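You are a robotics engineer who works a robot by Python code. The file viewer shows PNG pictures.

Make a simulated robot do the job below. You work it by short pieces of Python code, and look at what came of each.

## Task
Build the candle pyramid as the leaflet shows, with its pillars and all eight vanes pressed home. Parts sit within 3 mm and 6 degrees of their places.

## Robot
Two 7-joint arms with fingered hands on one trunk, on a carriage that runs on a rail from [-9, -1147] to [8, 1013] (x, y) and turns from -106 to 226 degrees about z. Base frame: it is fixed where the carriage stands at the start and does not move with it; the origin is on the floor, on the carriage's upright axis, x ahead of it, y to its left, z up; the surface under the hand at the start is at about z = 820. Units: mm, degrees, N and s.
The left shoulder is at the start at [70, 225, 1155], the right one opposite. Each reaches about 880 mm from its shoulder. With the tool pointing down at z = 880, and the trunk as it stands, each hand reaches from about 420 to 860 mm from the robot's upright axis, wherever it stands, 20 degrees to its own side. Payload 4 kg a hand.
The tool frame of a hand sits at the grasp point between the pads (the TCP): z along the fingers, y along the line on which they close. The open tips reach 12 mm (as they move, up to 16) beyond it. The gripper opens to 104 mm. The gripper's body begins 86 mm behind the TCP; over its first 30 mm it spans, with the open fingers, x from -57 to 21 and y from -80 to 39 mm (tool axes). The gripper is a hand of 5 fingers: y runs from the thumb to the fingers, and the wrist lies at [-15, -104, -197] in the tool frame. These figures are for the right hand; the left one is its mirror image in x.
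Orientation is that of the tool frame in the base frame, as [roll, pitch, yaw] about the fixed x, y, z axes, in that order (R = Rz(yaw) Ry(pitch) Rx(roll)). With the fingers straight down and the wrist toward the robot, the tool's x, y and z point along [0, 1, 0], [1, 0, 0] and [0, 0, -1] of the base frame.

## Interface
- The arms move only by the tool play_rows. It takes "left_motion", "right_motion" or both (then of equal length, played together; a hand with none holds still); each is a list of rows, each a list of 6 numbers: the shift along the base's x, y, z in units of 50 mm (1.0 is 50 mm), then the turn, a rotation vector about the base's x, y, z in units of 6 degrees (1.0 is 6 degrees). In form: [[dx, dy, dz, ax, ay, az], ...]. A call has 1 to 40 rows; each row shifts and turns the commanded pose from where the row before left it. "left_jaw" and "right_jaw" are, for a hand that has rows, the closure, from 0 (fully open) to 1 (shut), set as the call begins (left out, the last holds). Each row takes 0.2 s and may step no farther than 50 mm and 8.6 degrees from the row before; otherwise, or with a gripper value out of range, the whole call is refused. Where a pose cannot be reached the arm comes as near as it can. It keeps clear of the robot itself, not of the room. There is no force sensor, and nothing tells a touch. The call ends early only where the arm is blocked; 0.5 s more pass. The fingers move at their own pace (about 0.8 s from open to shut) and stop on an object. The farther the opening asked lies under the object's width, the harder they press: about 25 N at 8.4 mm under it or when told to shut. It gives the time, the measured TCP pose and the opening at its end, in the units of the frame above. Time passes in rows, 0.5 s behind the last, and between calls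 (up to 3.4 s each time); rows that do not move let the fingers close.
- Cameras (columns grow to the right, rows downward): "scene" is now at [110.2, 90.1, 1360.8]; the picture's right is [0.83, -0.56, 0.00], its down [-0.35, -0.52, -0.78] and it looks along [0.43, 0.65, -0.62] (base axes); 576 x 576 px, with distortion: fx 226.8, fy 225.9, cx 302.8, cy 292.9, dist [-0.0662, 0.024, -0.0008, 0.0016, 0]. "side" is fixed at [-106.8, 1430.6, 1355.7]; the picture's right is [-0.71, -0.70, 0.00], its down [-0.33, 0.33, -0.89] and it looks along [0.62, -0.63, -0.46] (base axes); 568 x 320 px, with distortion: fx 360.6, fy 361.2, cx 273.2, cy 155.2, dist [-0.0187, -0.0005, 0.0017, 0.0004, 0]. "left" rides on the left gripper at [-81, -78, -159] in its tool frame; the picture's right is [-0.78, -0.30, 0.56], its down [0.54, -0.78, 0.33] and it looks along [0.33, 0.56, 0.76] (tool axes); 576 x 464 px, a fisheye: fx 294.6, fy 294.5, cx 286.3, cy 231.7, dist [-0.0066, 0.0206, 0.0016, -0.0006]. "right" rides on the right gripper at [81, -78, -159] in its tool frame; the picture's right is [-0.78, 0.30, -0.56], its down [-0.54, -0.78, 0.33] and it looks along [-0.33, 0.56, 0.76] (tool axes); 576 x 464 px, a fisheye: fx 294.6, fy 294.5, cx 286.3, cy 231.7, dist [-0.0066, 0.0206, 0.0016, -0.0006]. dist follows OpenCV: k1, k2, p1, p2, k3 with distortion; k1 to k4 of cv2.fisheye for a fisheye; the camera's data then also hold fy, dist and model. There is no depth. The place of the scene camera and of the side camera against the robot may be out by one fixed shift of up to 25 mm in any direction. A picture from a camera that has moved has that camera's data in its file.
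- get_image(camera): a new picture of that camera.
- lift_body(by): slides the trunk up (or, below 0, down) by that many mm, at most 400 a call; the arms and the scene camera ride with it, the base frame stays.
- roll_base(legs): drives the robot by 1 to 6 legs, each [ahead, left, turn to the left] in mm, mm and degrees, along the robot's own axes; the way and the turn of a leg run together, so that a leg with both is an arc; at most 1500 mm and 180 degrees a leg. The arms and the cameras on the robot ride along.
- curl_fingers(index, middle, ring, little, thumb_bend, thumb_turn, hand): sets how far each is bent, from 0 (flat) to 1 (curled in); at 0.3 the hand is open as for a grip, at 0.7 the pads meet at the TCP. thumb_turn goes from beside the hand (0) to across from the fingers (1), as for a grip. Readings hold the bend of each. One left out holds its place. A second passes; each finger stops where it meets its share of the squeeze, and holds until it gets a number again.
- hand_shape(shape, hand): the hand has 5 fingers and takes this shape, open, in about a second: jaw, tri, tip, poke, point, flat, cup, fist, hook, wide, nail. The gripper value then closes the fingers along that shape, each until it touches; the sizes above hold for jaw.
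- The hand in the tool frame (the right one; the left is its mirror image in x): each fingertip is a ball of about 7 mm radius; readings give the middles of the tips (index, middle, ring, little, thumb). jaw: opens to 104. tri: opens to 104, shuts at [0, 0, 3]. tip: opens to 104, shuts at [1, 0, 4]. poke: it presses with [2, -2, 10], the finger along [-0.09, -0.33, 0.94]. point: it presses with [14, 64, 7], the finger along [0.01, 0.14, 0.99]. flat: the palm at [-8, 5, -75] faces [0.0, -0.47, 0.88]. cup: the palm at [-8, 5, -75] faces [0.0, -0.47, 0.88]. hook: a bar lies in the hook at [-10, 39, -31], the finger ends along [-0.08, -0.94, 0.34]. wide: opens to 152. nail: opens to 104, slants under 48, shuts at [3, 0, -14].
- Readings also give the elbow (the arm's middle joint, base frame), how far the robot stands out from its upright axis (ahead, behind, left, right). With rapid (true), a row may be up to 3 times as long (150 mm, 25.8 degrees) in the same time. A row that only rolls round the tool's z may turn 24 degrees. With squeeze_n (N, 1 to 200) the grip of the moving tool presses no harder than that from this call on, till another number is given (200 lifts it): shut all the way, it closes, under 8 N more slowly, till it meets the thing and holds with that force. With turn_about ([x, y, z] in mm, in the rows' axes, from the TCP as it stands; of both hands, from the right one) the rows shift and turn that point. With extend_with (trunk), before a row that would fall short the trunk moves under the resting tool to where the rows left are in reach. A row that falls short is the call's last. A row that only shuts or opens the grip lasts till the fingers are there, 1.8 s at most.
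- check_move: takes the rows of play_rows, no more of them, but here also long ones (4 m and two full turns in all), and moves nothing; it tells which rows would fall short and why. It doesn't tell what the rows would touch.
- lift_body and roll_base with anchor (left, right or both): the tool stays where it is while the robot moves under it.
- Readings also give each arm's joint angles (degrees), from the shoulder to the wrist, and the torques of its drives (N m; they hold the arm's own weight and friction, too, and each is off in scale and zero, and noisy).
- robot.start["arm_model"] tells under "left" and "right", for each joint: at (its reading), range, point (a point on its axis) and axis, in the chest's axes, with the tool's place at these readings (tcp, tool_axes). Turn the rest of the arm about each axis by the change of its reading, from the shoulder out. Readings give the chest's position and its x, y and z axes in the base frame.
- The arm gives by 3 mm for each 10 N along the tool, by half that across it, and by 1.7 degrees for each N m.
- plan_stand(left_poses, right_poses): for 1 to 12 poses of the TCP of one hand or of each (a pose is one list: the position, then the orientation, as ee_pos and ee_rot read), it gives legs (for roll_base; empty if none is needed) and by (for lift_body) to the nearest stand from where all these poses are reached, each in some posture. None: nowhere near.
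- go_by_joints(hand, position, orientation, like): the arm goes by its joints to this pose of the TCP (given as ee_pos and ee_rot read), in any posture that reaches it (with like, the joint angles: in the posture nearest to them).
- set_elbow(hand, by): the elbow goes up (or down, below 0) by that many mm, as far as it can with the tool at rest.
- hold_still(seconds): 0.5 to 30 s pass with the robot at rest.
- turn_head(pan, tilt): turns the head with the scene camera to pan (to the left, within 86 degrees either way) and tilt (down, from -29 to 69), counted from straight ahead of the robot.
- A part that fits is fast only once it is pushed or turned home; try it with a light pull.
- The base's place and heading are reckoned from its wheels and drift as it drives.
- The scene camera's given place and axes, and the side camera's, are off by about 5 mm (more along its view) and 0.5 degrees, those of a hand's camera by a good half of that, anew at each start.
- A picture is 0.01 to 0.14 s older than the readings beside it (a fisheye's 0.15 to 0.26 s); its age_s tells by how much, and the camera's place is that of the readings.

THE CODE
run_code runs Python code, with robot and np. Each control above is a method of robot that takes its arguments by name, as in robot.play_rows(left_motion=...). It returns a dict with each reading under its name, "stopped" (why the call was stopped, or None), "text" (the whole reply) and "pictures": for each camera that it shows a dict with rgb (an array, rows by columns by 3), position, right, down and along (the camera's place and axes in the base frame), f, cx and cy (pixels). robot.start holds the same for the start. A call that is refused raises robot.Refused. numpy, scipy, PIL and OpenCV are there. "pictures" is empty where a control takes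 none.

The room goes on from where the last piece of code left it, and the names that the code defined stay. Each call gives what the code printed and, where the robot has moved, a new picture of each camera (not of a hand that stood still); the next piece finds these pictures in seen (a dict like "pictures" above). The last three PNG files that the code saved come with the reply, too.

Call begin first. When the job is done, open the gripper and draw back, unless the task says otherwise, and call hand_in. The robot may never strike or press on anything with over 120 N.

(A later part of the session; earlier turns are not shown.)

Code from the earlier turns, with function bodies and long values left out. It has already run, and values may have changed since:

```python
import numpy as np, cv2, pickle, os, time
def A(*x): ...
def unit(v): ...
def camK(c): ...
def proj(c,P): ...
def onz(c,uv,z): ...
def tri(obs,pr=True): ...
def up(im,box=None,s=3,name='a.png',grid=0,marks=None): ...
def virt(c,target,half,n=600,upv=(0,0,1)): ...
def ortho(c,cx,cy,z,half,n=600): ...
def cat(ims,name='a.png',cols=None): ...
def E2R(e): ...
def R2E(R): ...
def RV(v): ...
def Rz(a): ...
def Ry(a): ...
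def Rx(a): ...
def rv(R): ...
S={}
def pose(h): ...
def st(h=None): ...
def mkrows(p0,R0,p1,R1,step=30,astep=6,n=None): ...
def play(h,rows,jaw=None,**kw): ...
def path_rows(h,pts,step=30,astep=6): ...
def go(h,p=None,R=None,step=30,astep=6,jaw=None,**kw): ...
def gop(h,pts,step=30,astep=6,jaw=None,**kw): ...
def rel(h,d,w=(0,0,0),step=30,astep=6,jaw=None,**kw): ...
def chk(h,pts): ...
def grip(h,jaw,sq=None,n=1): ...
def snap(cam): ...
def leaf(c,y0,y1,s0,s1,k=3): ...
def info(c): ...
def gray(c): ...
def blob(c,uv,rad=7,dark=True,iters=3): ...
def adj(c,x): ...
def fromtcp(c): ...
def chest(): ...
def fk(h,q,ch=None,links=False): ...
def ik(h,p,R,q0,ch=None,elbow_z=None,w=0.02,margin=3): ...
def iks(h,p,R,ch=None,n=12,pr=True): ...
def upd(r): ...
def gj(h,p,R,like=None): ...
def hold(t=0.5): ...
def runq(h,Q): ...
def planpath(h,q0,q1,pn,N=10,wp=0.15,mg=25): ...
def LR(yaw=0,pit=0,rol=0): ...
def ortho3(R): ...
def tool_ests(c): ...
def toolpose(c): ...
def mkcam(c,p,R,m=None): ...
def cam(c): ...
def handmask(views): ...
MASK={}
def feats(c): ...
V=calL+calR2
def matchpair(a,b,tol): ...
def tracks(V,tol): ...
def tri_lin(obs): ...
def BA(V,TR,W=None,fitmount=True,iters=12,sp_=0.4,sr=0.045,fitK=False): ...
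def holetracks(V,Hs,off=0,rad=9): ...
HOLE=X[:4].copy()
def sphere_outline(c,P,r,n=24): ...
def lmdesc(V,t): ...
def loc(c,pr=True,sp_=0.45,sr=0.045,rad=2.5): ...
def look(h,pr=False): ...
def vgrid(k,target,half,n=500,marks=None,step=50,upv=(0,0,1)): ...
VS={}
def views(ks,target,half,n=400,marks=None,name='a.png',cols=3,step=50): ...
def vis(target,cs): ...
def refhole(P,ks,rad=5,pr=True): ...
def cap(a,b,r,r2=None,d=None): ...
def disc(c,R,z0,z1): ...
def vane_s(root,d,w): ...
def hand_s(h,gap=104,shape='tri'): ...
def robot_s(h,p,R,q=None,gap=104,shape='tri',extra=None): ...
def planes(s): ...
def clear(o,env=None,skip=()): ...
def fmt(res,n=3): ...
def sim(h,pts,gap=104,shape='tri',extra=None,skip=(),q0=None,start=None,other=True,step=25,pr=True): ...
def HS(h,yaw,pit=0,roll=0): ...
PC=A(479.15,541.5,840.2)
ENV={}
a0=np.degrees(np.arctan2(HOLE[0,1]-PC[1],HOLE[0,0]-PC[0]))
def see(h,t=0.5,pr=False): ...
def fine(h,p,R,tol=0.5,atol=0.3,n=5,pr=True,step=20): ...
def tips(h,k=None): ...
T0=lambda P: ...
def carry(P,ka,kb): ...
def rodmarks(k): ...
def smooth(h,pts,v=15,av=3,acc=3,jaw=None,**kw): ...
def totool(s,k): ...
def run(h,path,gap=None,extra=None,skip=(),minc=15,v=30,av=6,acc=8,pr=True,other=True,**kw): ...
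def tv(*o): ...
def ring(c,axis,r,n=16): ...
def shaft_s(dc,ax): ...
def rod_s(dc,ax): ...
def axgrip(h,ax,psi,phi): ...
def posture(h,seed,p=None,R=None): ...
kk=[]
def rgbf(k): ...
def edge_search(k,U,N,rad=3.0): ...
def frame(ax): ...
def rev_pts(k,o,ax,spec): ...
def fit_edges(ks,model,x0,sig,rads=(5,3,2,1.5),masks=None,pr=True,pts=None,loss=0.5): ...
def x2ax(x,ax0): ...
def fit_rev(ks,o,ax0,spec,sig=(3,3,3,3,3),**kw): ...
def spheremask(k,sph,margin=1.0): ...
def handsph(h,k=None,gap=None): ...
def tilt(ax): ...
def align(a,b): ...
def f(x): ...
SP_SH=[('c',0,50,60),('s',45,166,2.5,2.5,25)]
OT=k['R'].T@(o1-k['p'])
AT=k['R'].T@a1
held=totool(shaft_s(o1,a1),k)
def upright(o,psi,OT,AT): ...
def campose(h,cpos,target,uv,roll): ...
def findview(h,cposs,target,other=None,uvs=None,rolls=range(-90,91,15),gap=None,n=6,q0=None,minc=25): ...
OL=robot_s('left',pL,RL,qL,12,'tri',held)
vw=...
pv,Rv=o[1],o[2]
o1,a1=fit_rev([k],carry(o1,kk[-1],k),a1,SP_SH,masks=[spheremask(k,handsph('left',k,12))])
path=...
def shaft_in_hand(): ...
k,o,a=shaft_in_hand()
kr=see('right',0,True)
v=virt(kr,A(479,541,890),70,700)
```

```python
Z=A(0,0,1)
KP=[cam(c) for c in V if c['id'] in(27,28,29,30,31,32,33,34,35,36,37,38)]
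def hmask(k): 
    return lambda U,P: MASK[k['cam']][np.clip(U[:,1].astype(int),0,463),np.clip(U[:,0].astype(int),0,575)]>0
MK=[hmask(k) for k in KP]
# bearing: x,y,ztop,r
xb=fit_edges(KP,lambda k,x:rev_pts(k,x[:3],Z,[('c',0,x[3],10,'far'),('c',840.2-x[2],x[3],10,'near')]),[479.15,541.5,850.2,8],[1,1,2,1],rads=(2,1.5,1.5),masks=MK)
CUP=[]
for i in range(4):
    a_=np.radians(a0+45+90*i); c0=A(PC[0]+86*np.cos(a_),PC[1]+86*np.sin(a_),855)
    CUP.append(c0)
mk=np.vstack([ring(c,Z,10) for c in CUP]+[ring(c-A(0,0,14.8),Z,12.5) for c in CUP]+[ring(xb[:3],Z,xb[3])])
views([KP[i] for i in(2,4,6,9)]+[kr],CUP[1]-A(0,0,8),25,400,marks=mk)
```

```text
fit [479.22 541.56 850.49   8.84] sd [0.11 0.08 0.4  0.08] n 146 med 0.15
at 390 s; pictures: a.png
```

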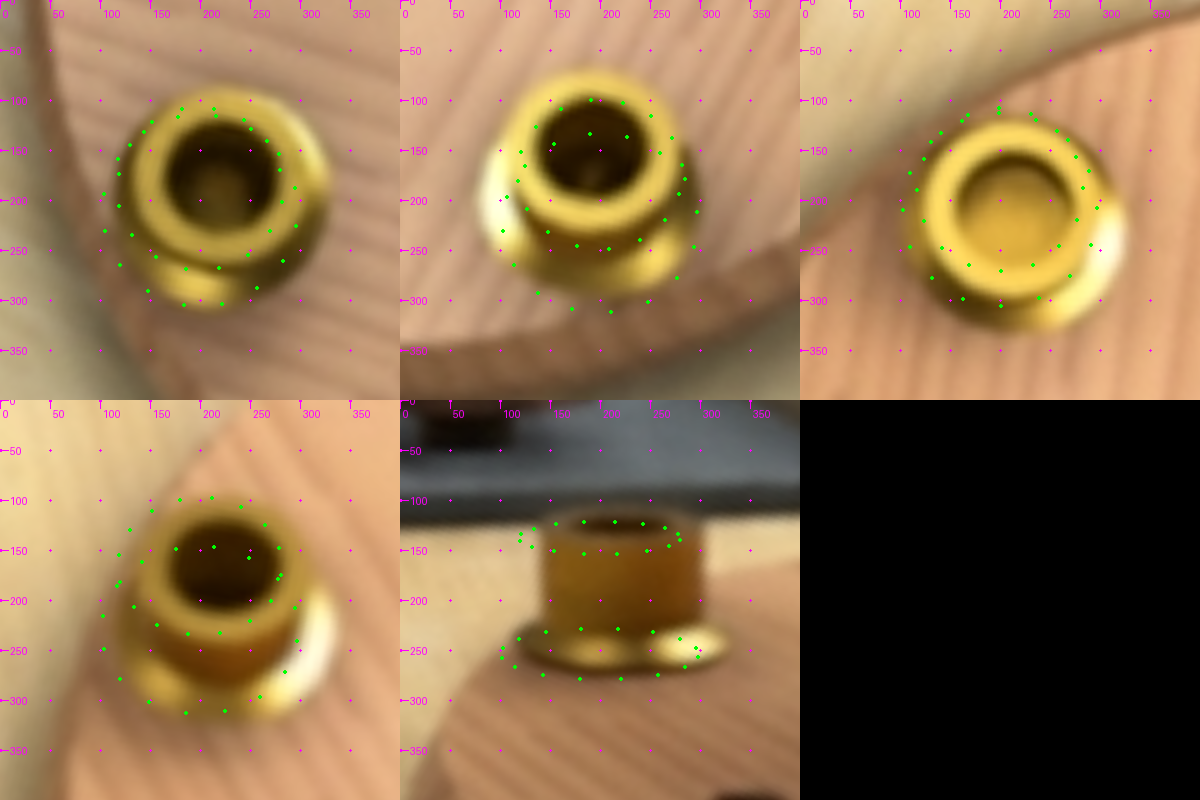

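```python
def cups(Rc,z): return [A(PC[0]+Rc*np.cos(np.radians(a0+45+90*i)),PC[1]+Rc*np.sin(np.radians(a0+45+90*i)),z) for i in range(4)]
def joinm(L): return np.vstack([l[0] for l in L]),np.vstack([l[1] for l in L])
x=fit_edges(KP,lambda k,x:joinm([rev_pts(k,c,Z,[('c',0,x[2],10)]) for c in cups(x[0],x[1])]),[84,856.5,6.7],[1,2,1],rads=(2,1.5,1.5),masks=MK)
CUP=cups(x[0],x[1]); rcup=x[2]
x=fit_edges(KP,lambda k,x:joinm([rev_pts(k,c,Z,[('c',0,x[0],8)]) for c in HOLE]),[3.2],[1],rads=(1.5,1.2),masks=MK); rh=x[0]
x=fit_edges([kr],lambda k,x:joinm([rev_pts(k,c+A(x[1],x[2],0),Z,[('s',-10,-2,x[0],x[0],4)]) for c in CUP]),[10,0,0],[1,1,1],rads=(2,1.5,1.2))
BRG=A(479.18,541.53,850.4)
def plate_model(k,x,low=None):
    el=np.degrees(np.arcsin(unit(k['position']-PC)[2])); L=[]
    for c in CUP:
        if el>25: L.append(rev_pts(k,c+x,Z,[('c',0,rcup,10)]))
        else: L.append(rev_pts(k,c+x,Z,[('s',-10,-2,10,10,4),('c',0,10,5,'far')]))
    for c in HOLE: L.append(rev_pts(k,c+x,Z,[('c',0,rh,8)] if el>25 else [('c',0,rh,2,'near')][:0]+[('c',0,rh,4)]))
    if el<=25: L.append(rev_pts(k,BRG+x,Z,[('s',-8,-2,8.9,8.9,4),('c',-10.2,8.9,5,'near')]))
    return joinm(L)
def shiftcam(k,d):
    k=dict(k); k['position']=k['position']+d; k['p']=k['p']+d; return k
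def ploc(k,occ=None,pr=True):
    sm=spheremask(k,occ if occ is not None else handsph(k['cam'],k),2); hm=hmask(k)
    x=fit_edges([k],plate_model,np.zeros(3),[.4,.4,.4],rads=(2,1.5),masks=[sm],pr=pr)
    return shiftcam(k,-x)
occ=np.vstack([handsph('left',k,12),shaft_s(o+A(0,0,3),a)])
k=ploc(k,occ); kr=ploc(kr,occ)
def shaft_model(k,x):
    a=x2ax(x,Z); o=x[:3]
    if k['cam']=='left': return rev_pts(k,o,a,[('c',0,50,60),('s',45,166,2.5,2.5,25)])
    return rev_pts(k,o,a,[('s',-8,-2,50,50,3),('c',-x[5],50,16,'near'),('c',0,50,12,'far'),('s',-x[6]+4,-14,2.5,2.5,5),('s',3,9,8,8,3)])
def shaft2(k,kr,o,a,extra=(10,31),sg=(.5,1)):
    x=fit_edges([k,kr],shaft_model,np.r_[o,tilt(a),extra],[2,2,2,2,2,*sg],rads=(3,2,1.5),masks=[spheremask(k,handsph('left',k,12)),None])
    return x[:3],x2ax(x,Z),x
o,a,x=shaft2(k,kr,o+A(0,0,3.3),a)
v=virt(kr,A(479,541,885),60,800); up(v,None,1,'a.png',grid=50,marks=proj(v,np.vstack([shaft_model(kr,x)[0],o-a*31,BRG,plate_model(kr,np.zeros(3))[0]])))
up(k,(120,40,440,440),2.5,'b.png',marks=proj(k,np.vstack([shaft_model(k,x)[0],plate_model(k,np.zeros(3))[0]])))
```

```text
fit [ 83.08 856.21   6.8 ] sd [0.06 0.13 0.04] n 309 med 0.20
fit [3.44] sd [0.04] n 253 med 0.10
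fit [10.16  0.09  0.65] sd [0.13 0.24 0.38] n 15 med 0.09
fit [ 0.03  0.02 -0.  ] sd [0.17 0.15 0.33] n 26 med 0.22
fit [-0.01  0.35  0.14] sd [0.17 0.25 0.16] n 42 med 0.17
fit [479.93 539.91 907.11   4.05  -0.64   9.94  31.  ] sd [0.12 0.13 0.26 0.33 0.08 0.31 1.  ] n 59 med 0.22
at 390 s; pictures: a.png, b.png
```

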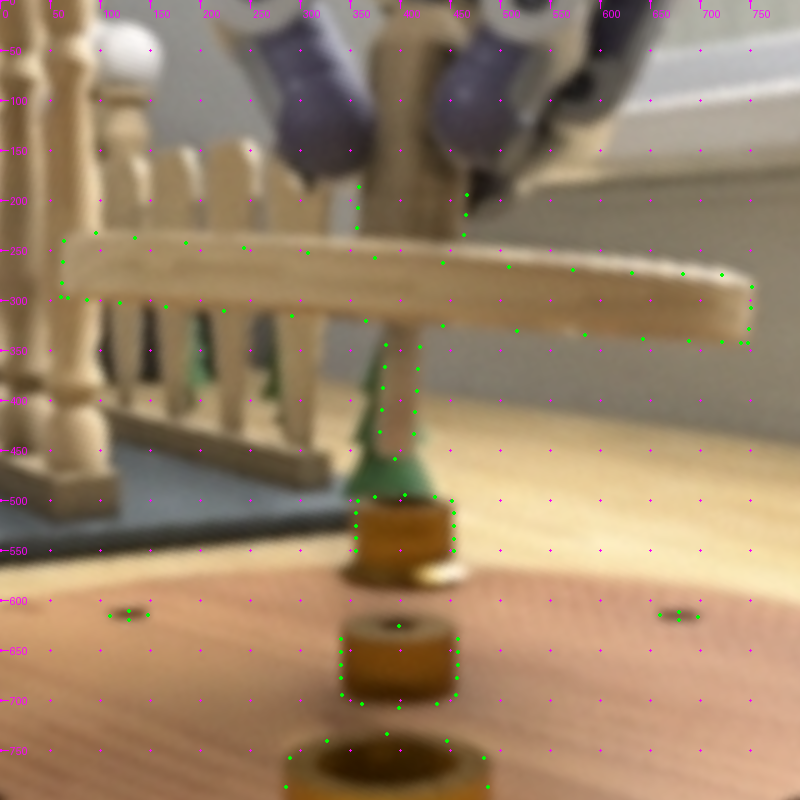

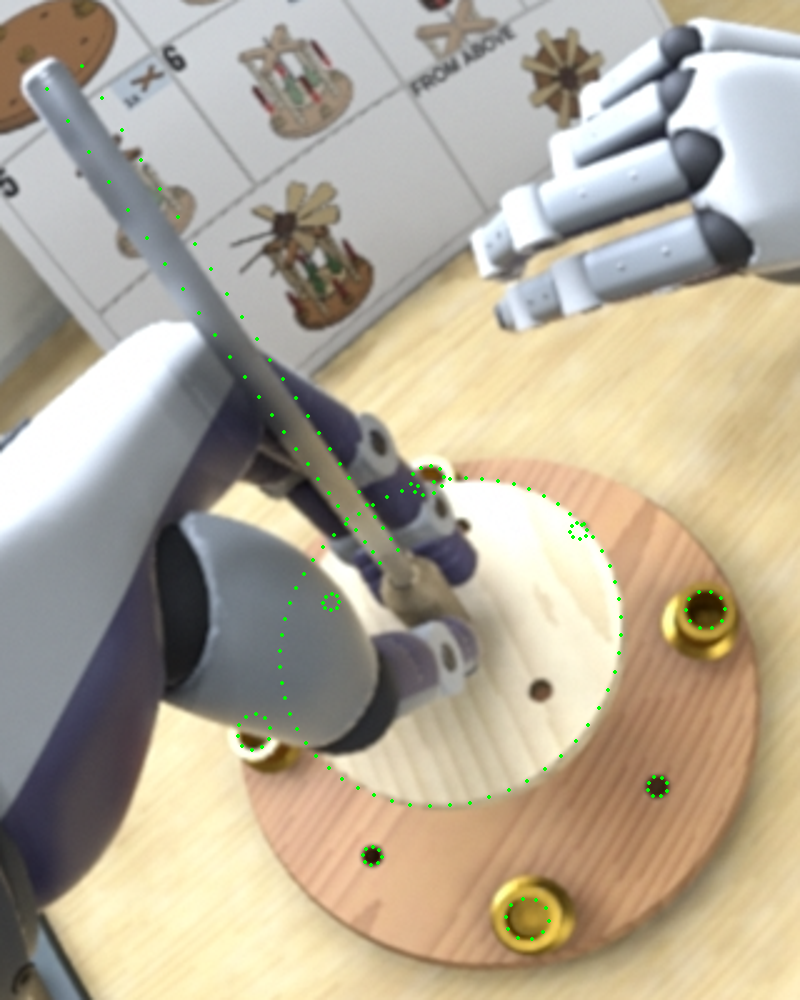

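```python
def shaft_model(k,x):
    a=x2ax(x,Z); o=x[:3]
    if k['cam']=='left': return rev_pts(k,o,a,[('c',0,50,60),('s',45,166,2.5,2.5,25)])
    return rev_pts(k,o,a,[('s',-8,-2,50,50,3),('c',-10,50,16,'near'),('c',0,50,12,'far'),('s',-28,-14,2.5,2.5,5)])
def shaft2(k,kr,o,a,pts=None,rads=(4,2.5,1.5)):
    x=fit_edges([k,kr],shaft_model,np.r_[o,tilt(a)],[2,2,2,2,2],rads=rads,masks=[spheremask(k,handsph('left',k,12)),None],pts=pts)
    return x[:3],x2ax(x,Z),x
o,a,x=shaft2(k,kr,o,a,pts=[(k,lambda x:x[:3]+170*x2ax(x,Z),A(137.3,69.5))],rads=(6,4,2,1.5))
OT=k['R'].T@(o-k['p']); AT=k['R'].T@a; print(OT,AT,'tip',o-31*a)
def meas_shaft():
    global OT,AT
    k=see('left'); kr=see('right',0); o=k['p']+k['R']@OT; a=k['R']@AT
    occ=np.vstack([handsph('left',k,12),shaft_s(o,a)]); k=ploc(k,occ,False); kr=ploc(kr,occ,False)
    o,a,x=shaft2(k,kr,o,a); OT=k['R'].T@(o-k['p']); AT=k['R'].T@a
    print('tip-brg',o-31*a-BRG,'tilt',tilt(a),'OT',OT,'tcp',k['p'])
    v=virt(kr,A(479,541,865),35,600); I=up(v,None,1,None,marks=proj(v,np.vstack([shaft_model(kr,x)[0],o-a*31,BRG])))
    J=up(k,(120,40,440,440),1.5,None,marks=proj(k,np.vstack([shaft_model(k,x)[0],plate_model(k,np.zeros(3))[0]]))); cat([I,J])
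    return k,kr,o,a
def move_part(h,k,pt,a,pt1,a1,**kw):
    """move the hand so that the part's point pt / axis a go to pt1 / a1"""
    dR=align(a,a1); p1=pt1+dR@(k['p']-pt); return rel(h,p1-k['p'],rv(dR),**kw)
move_part('left',k,o-31*a,a,BRG+A(0,0,8),Z,step=5,astep=1.5)
k,kr,o,a=meas_shaft()
```

```text
fit [479.81 540.05 907.28   4.41  -0.66] sd [0.13 0.14 0.27 0.35 0.12] n 46 med 0.20
[ 7.24 -0.35 18.72] [-0.32  0.07 -0.95] tip [477.43 540.4  876.37]
fit [478.08 540.24 887.91   1.22  -0.12] sd [0.14 0.14 0.24 0.3  0.09] n 46 med 0.15
tip-brg [-1.77 -1.23  6.52] tilt [ 1.22 -0.12] OT [ 7.29 -0.39 19.47] tcp [476.91 540.05 908.67]
at 392 s; pictures: scene, left, side, a.png
```

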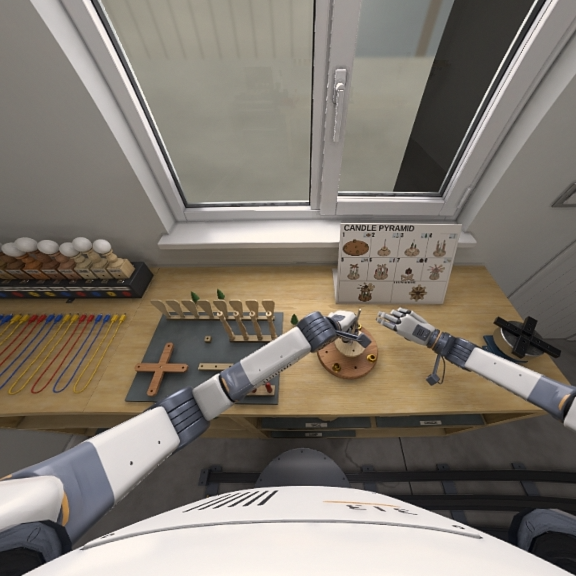

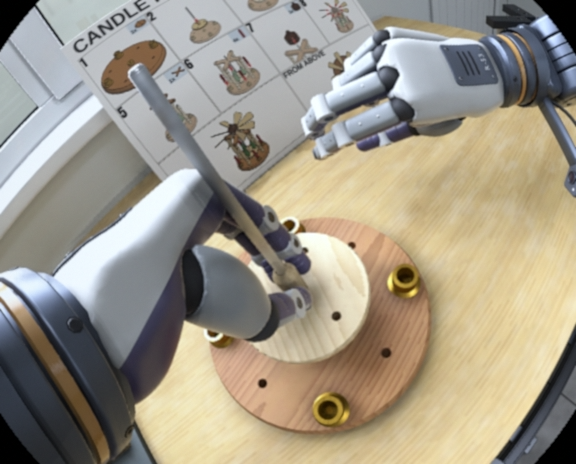

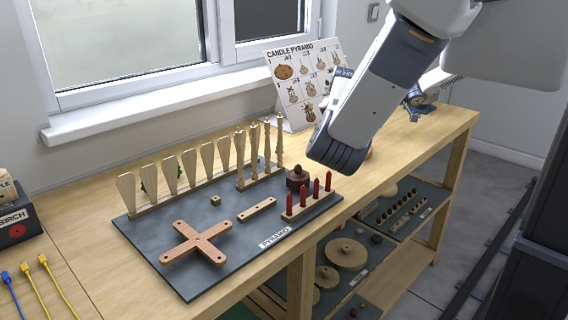

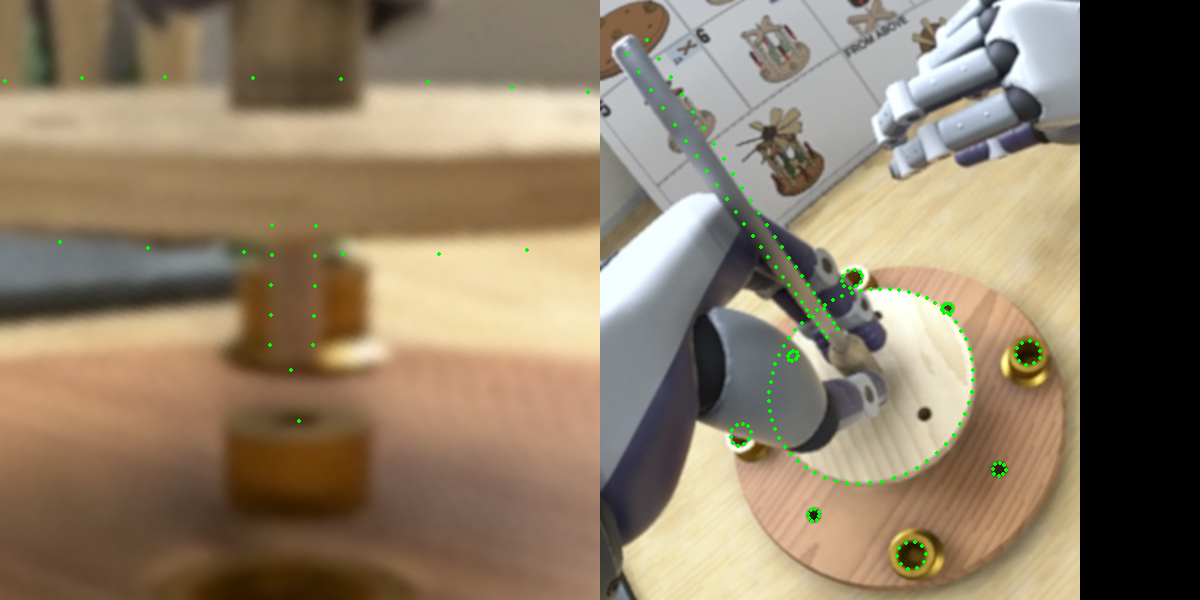

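```python
src=open('lib6.py').read().replace("e=f(x); w=1/np.sqrt(1+(e/max(loss,rad/4))**2)","e=f(x); w=1/np.sqrt(1+(e/max(loss,rad/4))**2)\n            if pts: w[-2*len(pts):]=1.0")
open('lib6.py','w').write(src); exec(src)
def shaft2(k,kr,o,a,pts=None,rads=(3,2,1.5)):
    if pts is None: pts=[(k,lambda x:x[:3]+170*x2ax(x,Z),A(137.3,69.5))]
    x=fit_edges([k,kr],shaft_model,np.r_[o,tilt(a)],[2,2,2,3,3],rads=rads,masks=[spheremask(k,handsph('left',k,12)),None],pts=pts)
    return x[:3],x2ax(x,Z),x
o,a,x=shaft2(k,kr,o,a,rads=(4,3,2,1.5,1.5)); OT=k['R'].T@(o-k['p']); AT=k['R'].T@a
k,kr,o,a=meas_shaft()
```

```text
fit [478.5  539.98 886.42  -0.48   0.72] sd [0.17 0.15 0.11 0.18 0.06] n 37 med 0.16
fit [478.45 539.89 886.62  -0.47   0.79] sd [0.14 0.14 0.14 0.23 0.06] n 37 med 0.15
tip-brg [-0.48 -2.06  5.22] tilt [-0.47  0.79] OT [ 7.66  0.03 20.95] tcp [476.87 540.05 908.86]
at 393 s; pictures: scene, side, a.png
```

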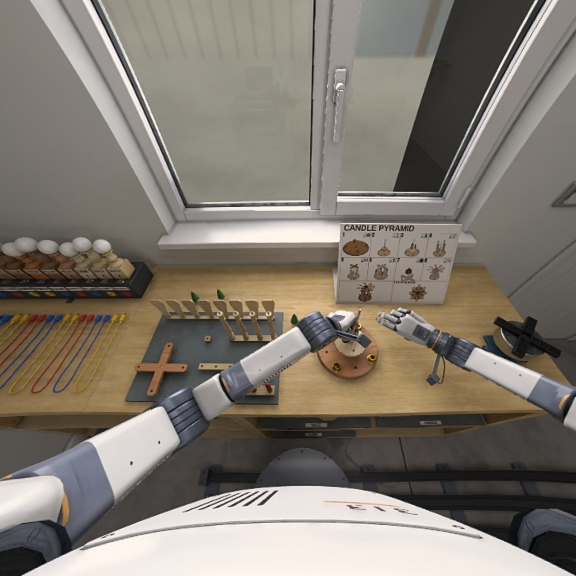

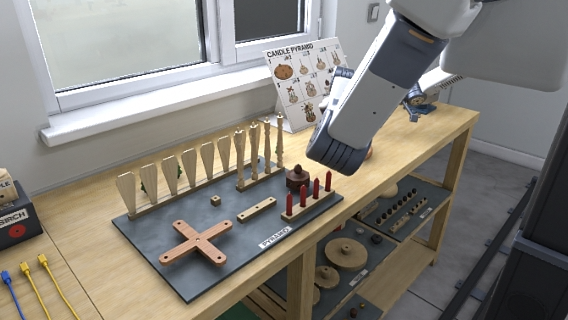

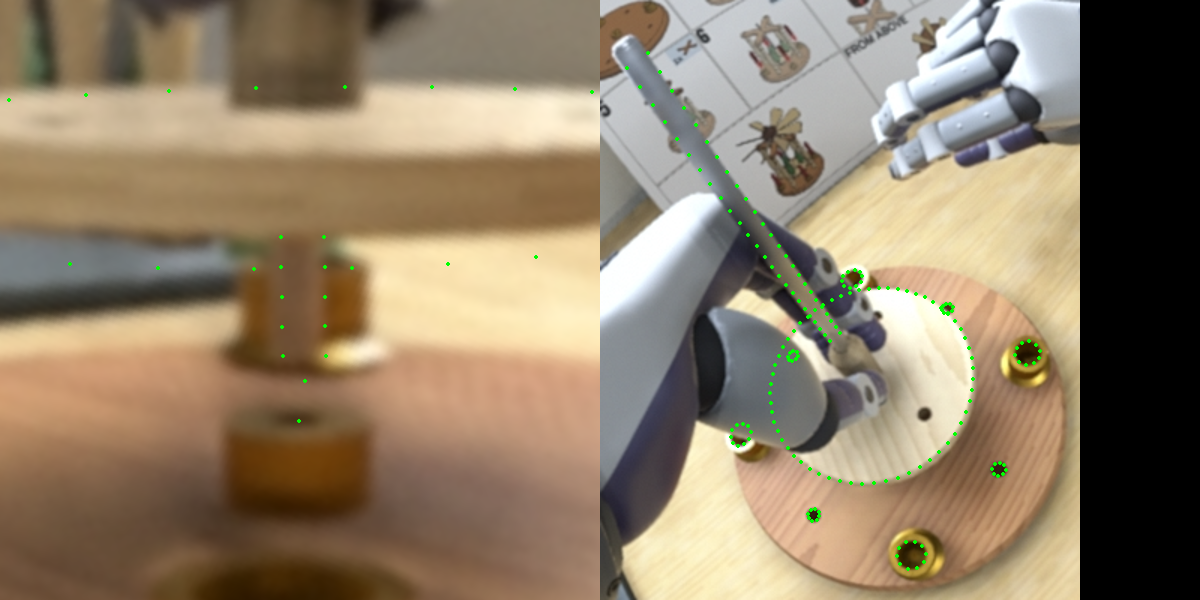

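```python
def shaft_model(k,x):
    a=x2ax(x,Z); o=x[:3]
    if k['cam']=='left': return rev_pts(k,o,a,[('c',0,50,60),('s',45,166,2.5,2.5,25)])
    return rev_pts(k,o,a,[('s',-6,-2,50,50,3),('c',-8,50,16,'near'),('c',0,50,12,'far'),('c',0,50,12,'near'),('s',-26,-15,2.7,2.7,5),('s',3,8,7.6,7.6,3)])
x=fit_edges([k,kr],shaft_model,np.r_[478.2,540.2,888,0,0.3],[2,2,2,3,3],rads=(2,1.5,1.5),masks=[spheremask(k,handsph('left',k,12)),None])
o,a=x[:3],x2ax(x,Z); print([proj(k,o+a*L) for L in(166,168,170,172)])
v=virt(kr,A(479,541,875),60,700); I=up(v,None,1,None,marks=proj(v,np.vstack([shaft_model(kr,x)[0],o-a*30,BRG])))
J=up(k,(120,40,340,340),2.4,None,marks=proj(k,np.vstack([shaft_model(k,x)[0],o+a*170]))); cat([I,J])
```

```text
fit [478.39 539.94 887.29   0.46   0.28] sd [0.12 0.12 0.12 0.2  0.11] n 57 med 0.16
[array([144.86,  74.64]), array([141.53,  69.59]), array([138.17,  64.48]), array([134.78,  59.31])]
at 393 s; pictures: a.png
```

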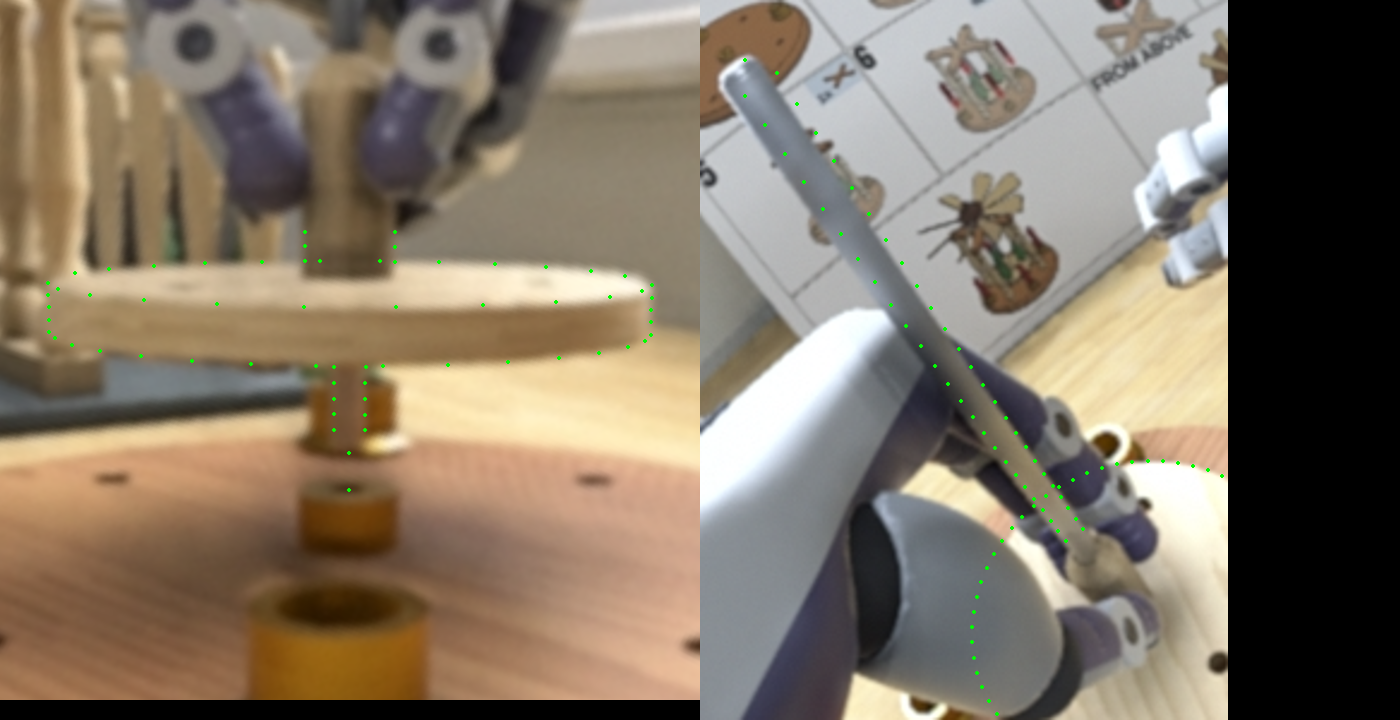

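```python
OT=k['R'].T@(o-k['p']); AT=k['R'].T@a
def meas_shaft(show=True):
    global OT,AT
    k=see('left'); kr=see('right',0); o=k['p']+k['R']@OT; a=k['R']@AT
    occ=np.vstack([handsph('left',k,12),shaft_s(o,a)]); k=ploc(k,occ,False); kr=ploc(kr,occ,False); o=k['p']+k['R']@OT
    x=fit_edges([k,kr],shaft_model,np.r_[o,tilt(a)],[1.5,1.5,1.5,1.5,1.5],rads=(2.5,1.5,1.5),masks=[spheremask(k,handsph('left',k,12)),None],pr=False)
    o,a=x[:3],x2ax(x,Z); OT=k['R'].T@(o-k['p']); AT=k['R'].T@a
    print('tip-brg',o-30*a-BRG,'tilt',tilt(a),'OT',OT,'tcp',k['p'])
    if show:
        v=virt(kr,A(479,541,870),55,600); I=up(v,None,1,None,marks=proj(v,np.vstack([shaft_model(kr,x)[0],o-a*30,BRG])))
        J=up(k,(120,40,440,440),1.5,None,marks=proj(k,np.vstack([shaft_model(k,x)[0],plate_model(k,np.zeros(3))[0]]))); cat([I,J])
    return k,kr,o,a
for it in range(5):
    e=BRG+A(0,0,2.5)-(o-30*a)
    if np.linalg.norm(e[:2])<0.3 and abs(e[2])<1: break
    rel('left',e,step=2); k,kr,o,a=meas_shaft()
```

```text
tip-brg [0.57 1.04 2.69] tilt [0.33 0.36] OT [ 7.47 -0.04 20.49] tcp [478.46 542.91 904.84]
tip-brg [0.81 0.05 2.92] tilt [-0.24  0.49] OT [ 7.43 -0.17 20.06] tcp [478.49 541.83 904.67]
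tip-brg [-0.24  0.38  2.33] tilt [-0.02  0.2 ] OT [ 7.71 -0.2  20.21] tcp [477.49 541.8  904.31]
tip-brg [-0.08  0.04  2.09] tilt [0.34 0.25] OT [ 7.63  0.08 20.54] tcp [477.63 541.78 904.33]
at 397 s; pictures: scene, left, side, a.png
```

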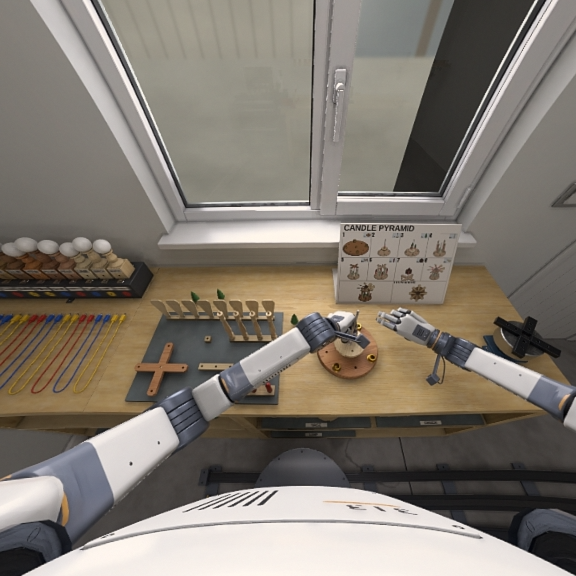

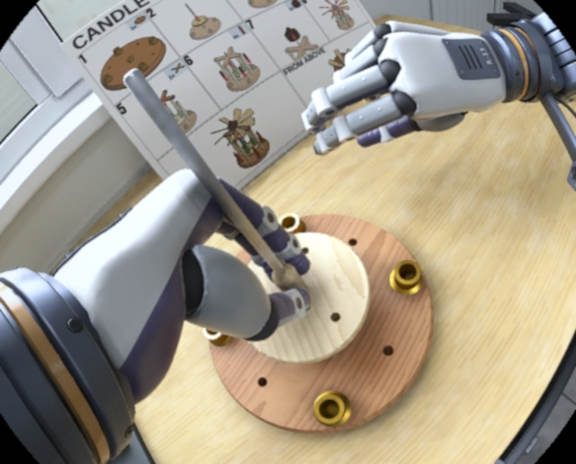

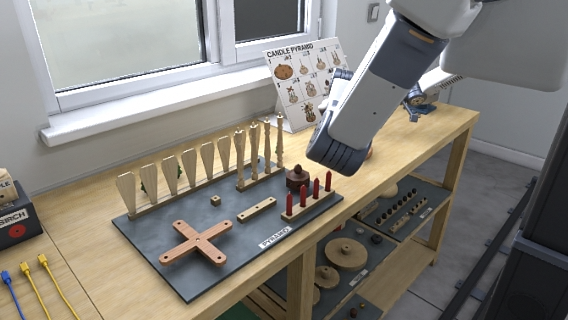

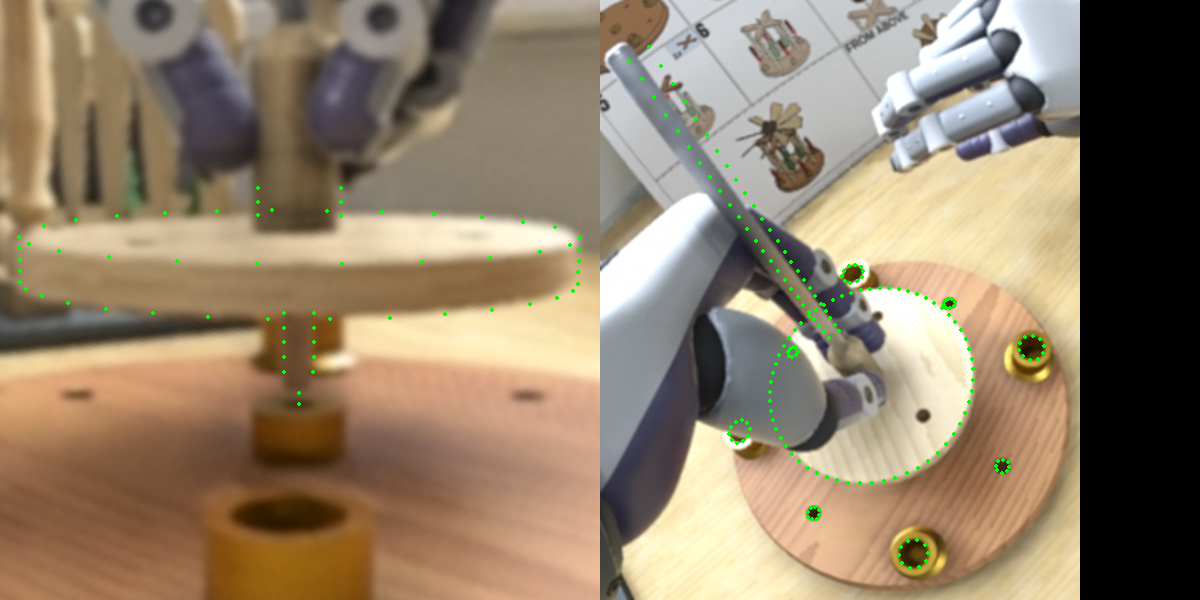

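```python
for i in range(3):
    rel('left',A(0,0,-2.5),step=1.3); k,kr,o,a=meas_shaft()
```

```text
tip-brg [-0.26  0.2   0.1 ] tilt [0.64 0.28] OT [ 8.03 -0.24 20.42] tcp [477.73 541.44 902.39]
tip-brg [ 0.14  0.44 -2.86] tilt [-0.05  0.31] OT [ 8.18 -0.32 20.46] tcp [477.77 541.54 899.51]
tip-brg [ 0.38  0.24 -5.05] tilt [0.18 0.42] OT [ 8.07 -0.29 20.7 ] tcp [478.18 541.58 897.51]
at 401 s; pictures: scene, left, side, a.png
```

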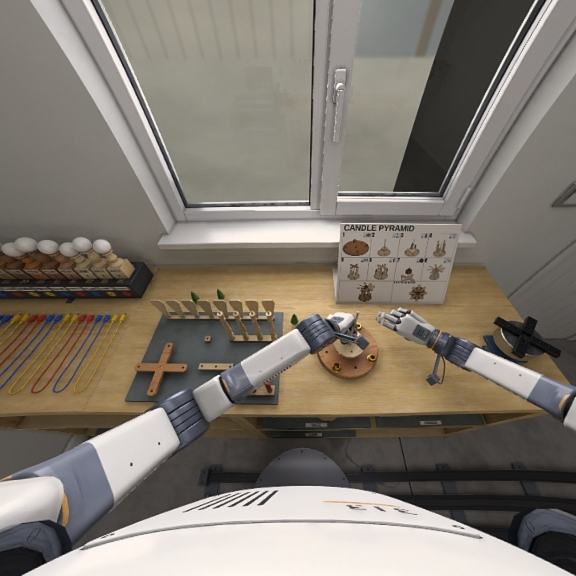

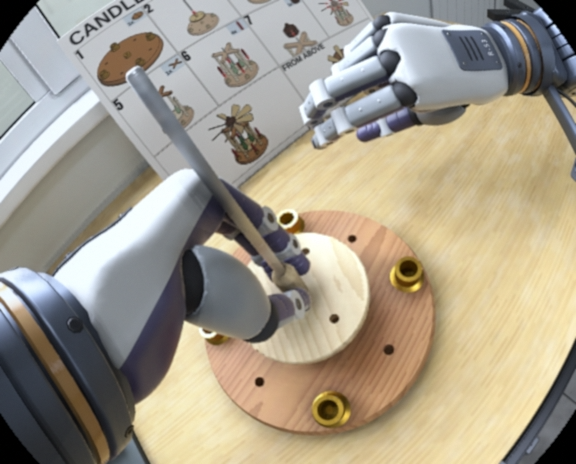

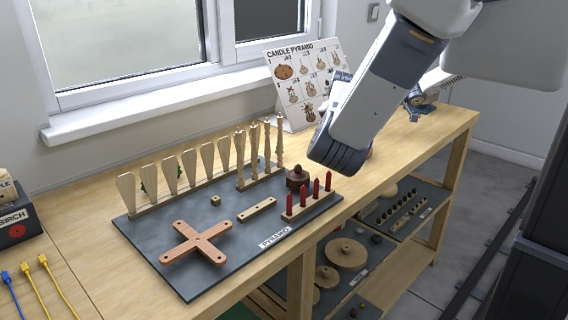

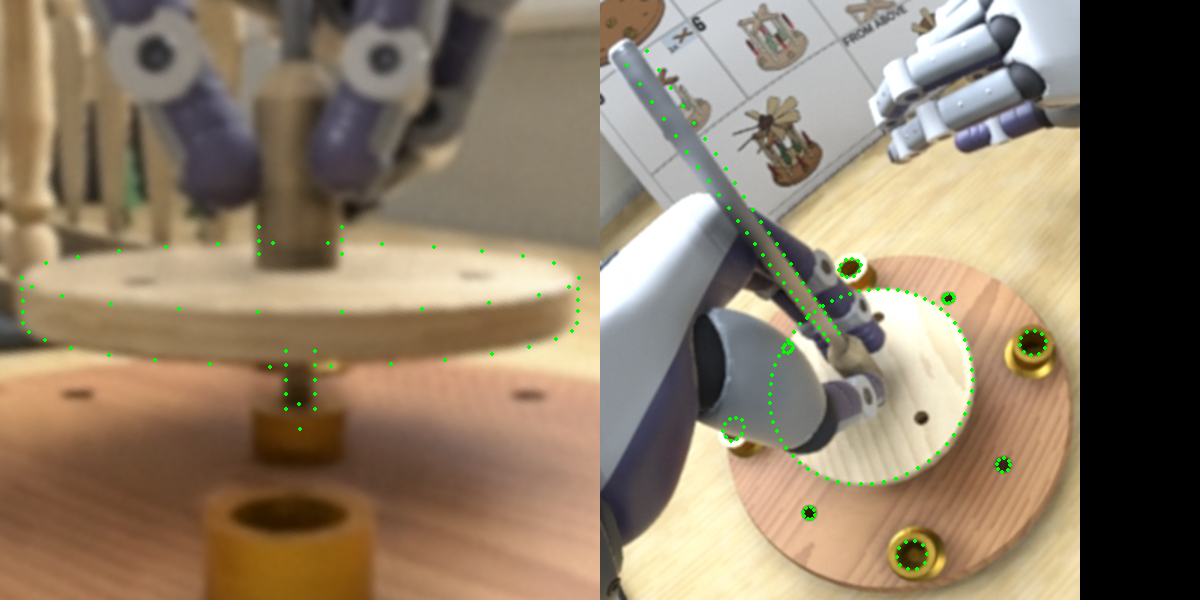

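```python
for i in range(7):
    z0=o[2]; rel('left',A(-0.1,0,-3),step=1.5); k,kr,o,a=meas_shaft()
    if z0-o[2]<1.5: print('stopped sinking'); break
```

```text
tip-brg [-0.03  0.54 -8.39] tilt [-0.7  0.5] OT [ 8.35 -0.63 20.49] tcp [477.46 541.48 894.09]
tip-brg [ -0.06   0.47 -11.28] tilt [-0.57  0.61] OT [ 8.25 -0.74 20.39] tcp [477.64 541.48 891.07]
tip-brg [ -0.1    0.43 -14.69] tilt [0.11 0.61] OT [ 8.25 -0.65 20.58] tcp [477.89 541.53 887.85]
tip-brg [ -0.17   0.37 -16.59] tilt [0.46 0.66] OT [ 8.21 -0.78 20.58] tcp [478.14 541.47 885.93]
tip-brg [  0.19   0.09 -17.51] tilt [-1.27  0.62] OT [ 8.37 -0.93 19.98] tcp [477.59 540.84 884.51]
stopped sinking
at 408 s; pictures: scene, left, side, a.png
```

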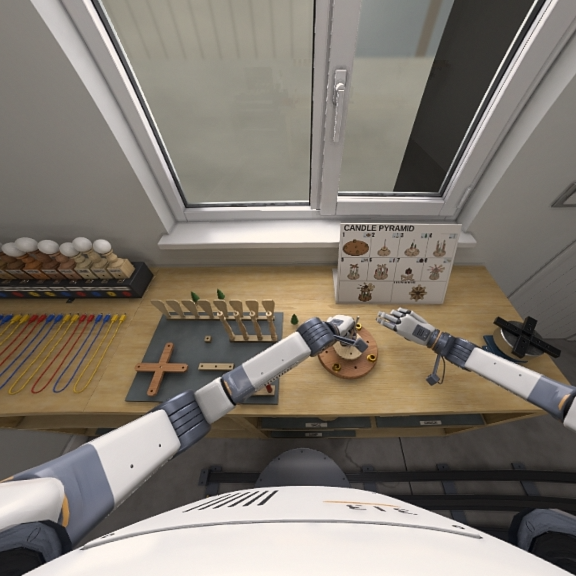

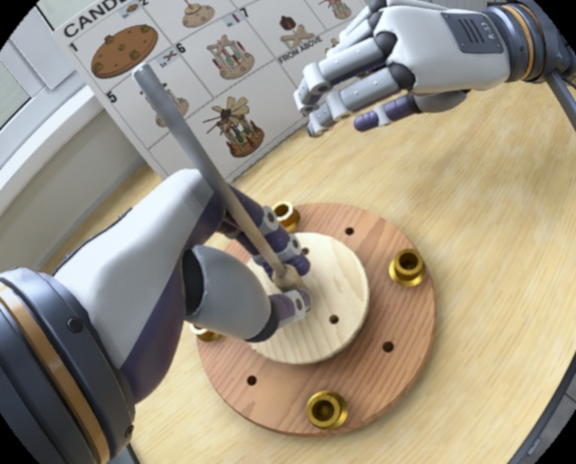

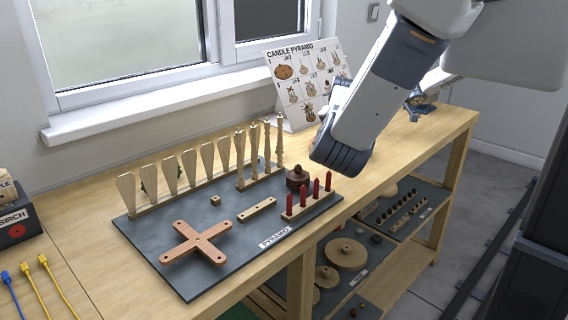

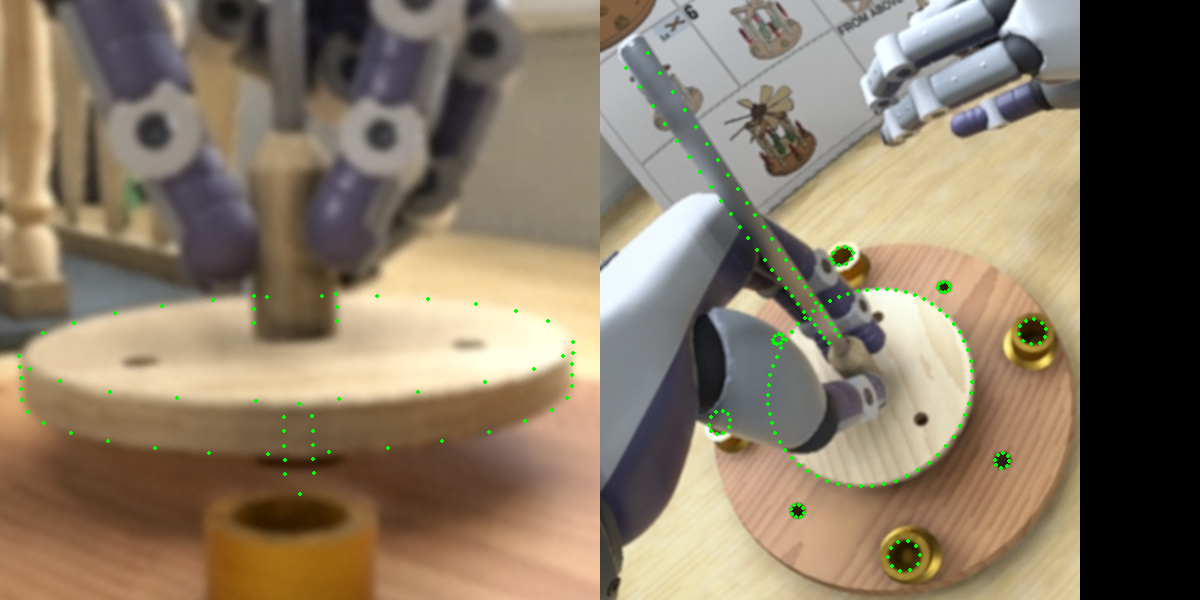

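```python
rel('left',A(0,0,1.0)); grip('left',0.83,sq=7); grip('left',0.68); k,kr,o,a=meas_shaft(False)
ENV['shaft']=shaft_s(A(479.2,541.5,863),Z)
path=[(k['p']+k['R']@A(6,0,-12),None),(k['p']+k['R']@A(15,0,-70),None),(A(500,630,1040),LR(-25))]
run('left',path,minc=-3,v=12,acc=4)
k=see('left',1); kr=see('right',0); k=ploc(k); kr=ploc(kr,ENV['shaft'])
views([k,kr],A(479,541,940),110,600,marks=np.vstack([ring(A(479.2,541.5,863),Z,50,32),A(479.2,541.5,1033)]))
```

```text
tip-brg [  0.73  -0.4  -18.39] tilt [-1.08  0.78] OT [ 7.95 -0.11 19.51] tcp [477.65 540.94 882.99]
[481. 550. 892.] q [ 25.   5. -58.  85.  14. -51.  41.] mg 28  elb [ 227.  933. 1060.] | fing-shaft 5; thumb-shaft 9; palm-shaft 10
[489. 576. 944.] q [ 27.   9. -56.  94.  18. -59.  40.] mg 29  elb [ 239.  958. 1069.] | fing-shaft 10; thumb-shaft 18; palm-shaft 19
[ 500.  630. 1040.] q [ 39.   9. -57. 106.  17. -88.  39.] mg 27  elb [ 296.  958. 1109.] | fing-shaft 29; palm-shaft 43; thumb-shaft 44
fit [-0.03 -0.06  0.02] sd [0.16 0.14 0.34] n 52 med 0.13
fit [-0.05  0.2  -0.02] sd [0.17 0.28 0.23] n 20 med 0.20
at 416 s; pictures: scene, left, side, a.png
```

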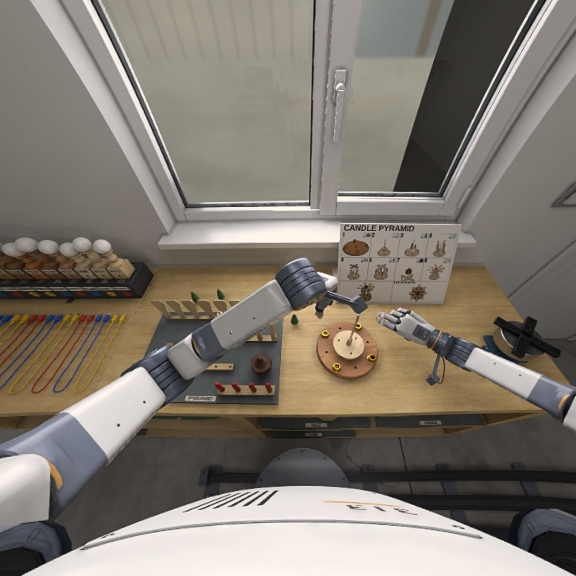

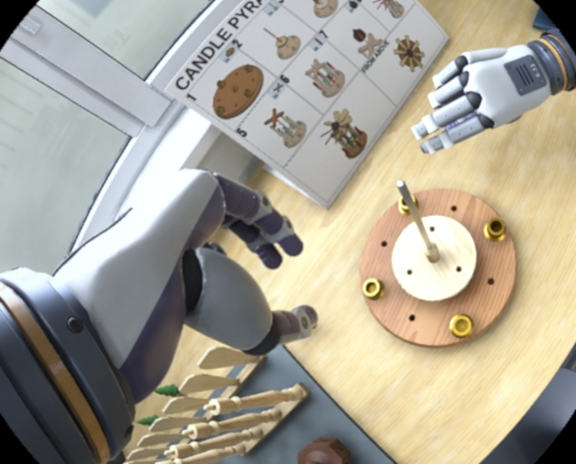

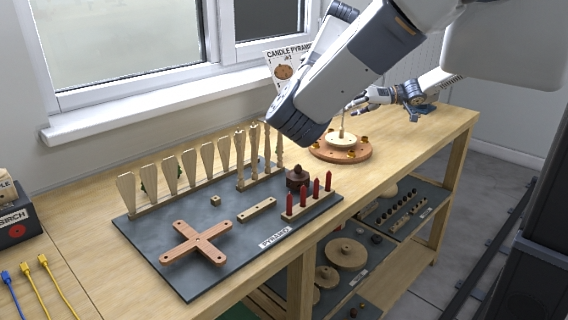

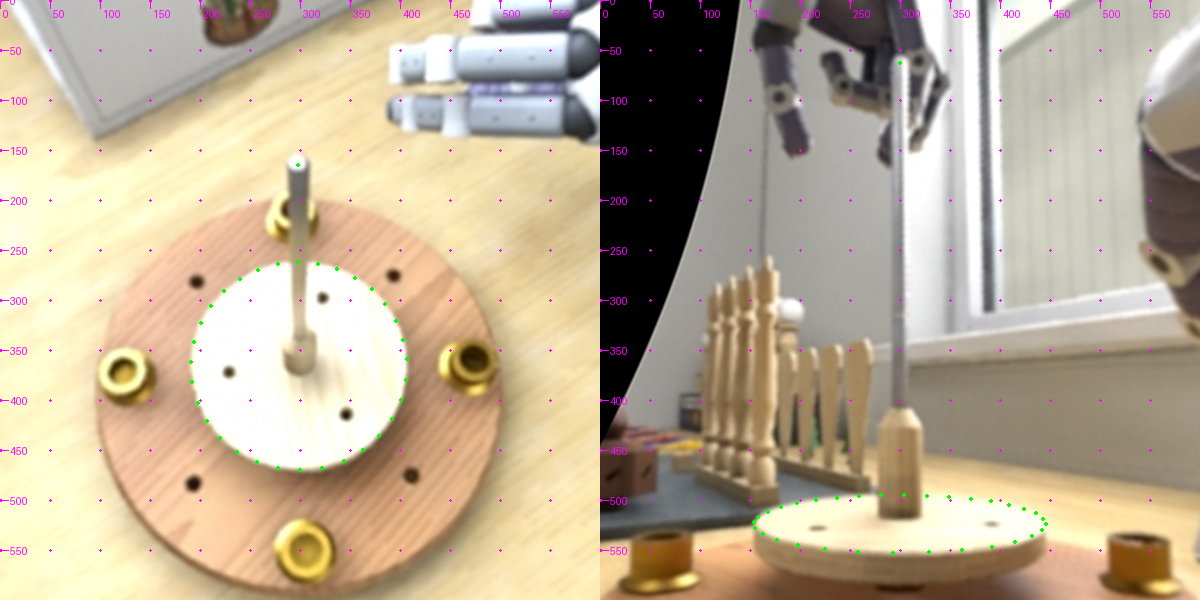

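```python
o,a=fit_rev([k,kr],A(479.2,541.5,863),Z,{'left':[('c',0,50,40),('s',45,166,2.5,2.5,15)],'right':[('c',0,50,12,'far'),('c',0,50,12,'near'),('s',45,166,2.5,2.5,15)]},rads=(2,1.5))
DISC=o.copy(); print(tv((0,(298,161)),(1,(301,54))))
dh=[onz(VS[0],u,o[2]) for u in((229,372),(322.5,297.5),(346.5,414))]; print(dh,[np.degrees(np.arctan2(*(d-o)[1::-1])) for d in dh],[np.linalg.norm(d-o) for d in dh])
run('left',[(A(560,760,1060),LR(-20))])
OL=robot_s('left',*pose('left'),S['left_joint angles'],33)
vw=findview('left',[A(x,y,z) for x,y in((450,680),(460,640),(470,720)) for z in(930,960,990)],A(582,714,850),n=6,minc=25)
v=virt(kr,A(582,714.5,852),40,600); up(v,None,1,'a.png',grid=50)
```

```text
fit [479.18 541.32 863.24  -0.33   0.17] sd [0.16 0.16 0.25 0.1  0.1 ] n 81 med 0.19
tri [ 478.87  541.4  1035.66] res [ 0.44 -1.74 -2.32  1.58]
[ 478.87  541.4  1035.66]
[array([492.28, 571.17, 863.24]), array([498.65, 514.55, 863.24]), array([446.13, 537.56, 863.24])] [np.float64(66.32285254799292), np.float64(-53.97258457160431), np.float64(-173.5194349512398)] [np.float64(32.597404516957845), np.float64(33.09754214941638), np.float64(33.26954583851053)]
[ 560.  760. 1060.] q [ 40.  23. -46. 107.  28. -85.  32.] mg 27  elb [ 289. 1045. 1131.] | thumb-pil3 54; thumb-pil2 78; fing-pil3 82
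0 40 cam [460. 640. 990.] (423, 340) 45 tcp [625. 643. 899.] q [ 50.   4. -78.  66.  17. -54. -12.] elb [ 336.  925. 1147.] thumb-tree0 55; fing-table 57
1 39 cam [460. 640. 990.] (423, 340) 30 tcp [631. 661. 913.] q [ 46.   8. -75.  72.   5. -53.   5.] elb [ 321.  949. 1132.] thumb-tree0 49; fore-pil3 72
2 39 cam [460. 640. 990.] (423, 340) 15 tcp [632. 681. 925.] q [ 41.  11. -71.  78.  -8. -55.  21.] elb [ 301.  967. 1114.] thumb-tree0 45; wrist-pil3 61
3 39 cam [450. 680. 990.] (423, 340) 45 tcp [607. 635. 895.] q [ 50.   9. -80.  71.  30. -46. -30.] elb [ 337.  955. 1151.] thumb-tree0 54; fing-table 54
4 39 cam [450. 680. 990.] (423, 340) 30 tcp [618. 650. 909.] q [ 47.  12. -76.  76.  19. -42. -13.] elb [ 322.  978. 1137.] thumb-tree0 49; wrist-pil3 56
5 39 cam [460. 640. 990.] (423, 340) 0 tcp [629. 703. 933.] q [ 36.  12. -67.  82. -21. -57.  36.] elb [ 276.  978. 1096.] thumb-tree0 42; wrist-pil3 43
at 418 s; pictures: scene, left, side, a.png
```

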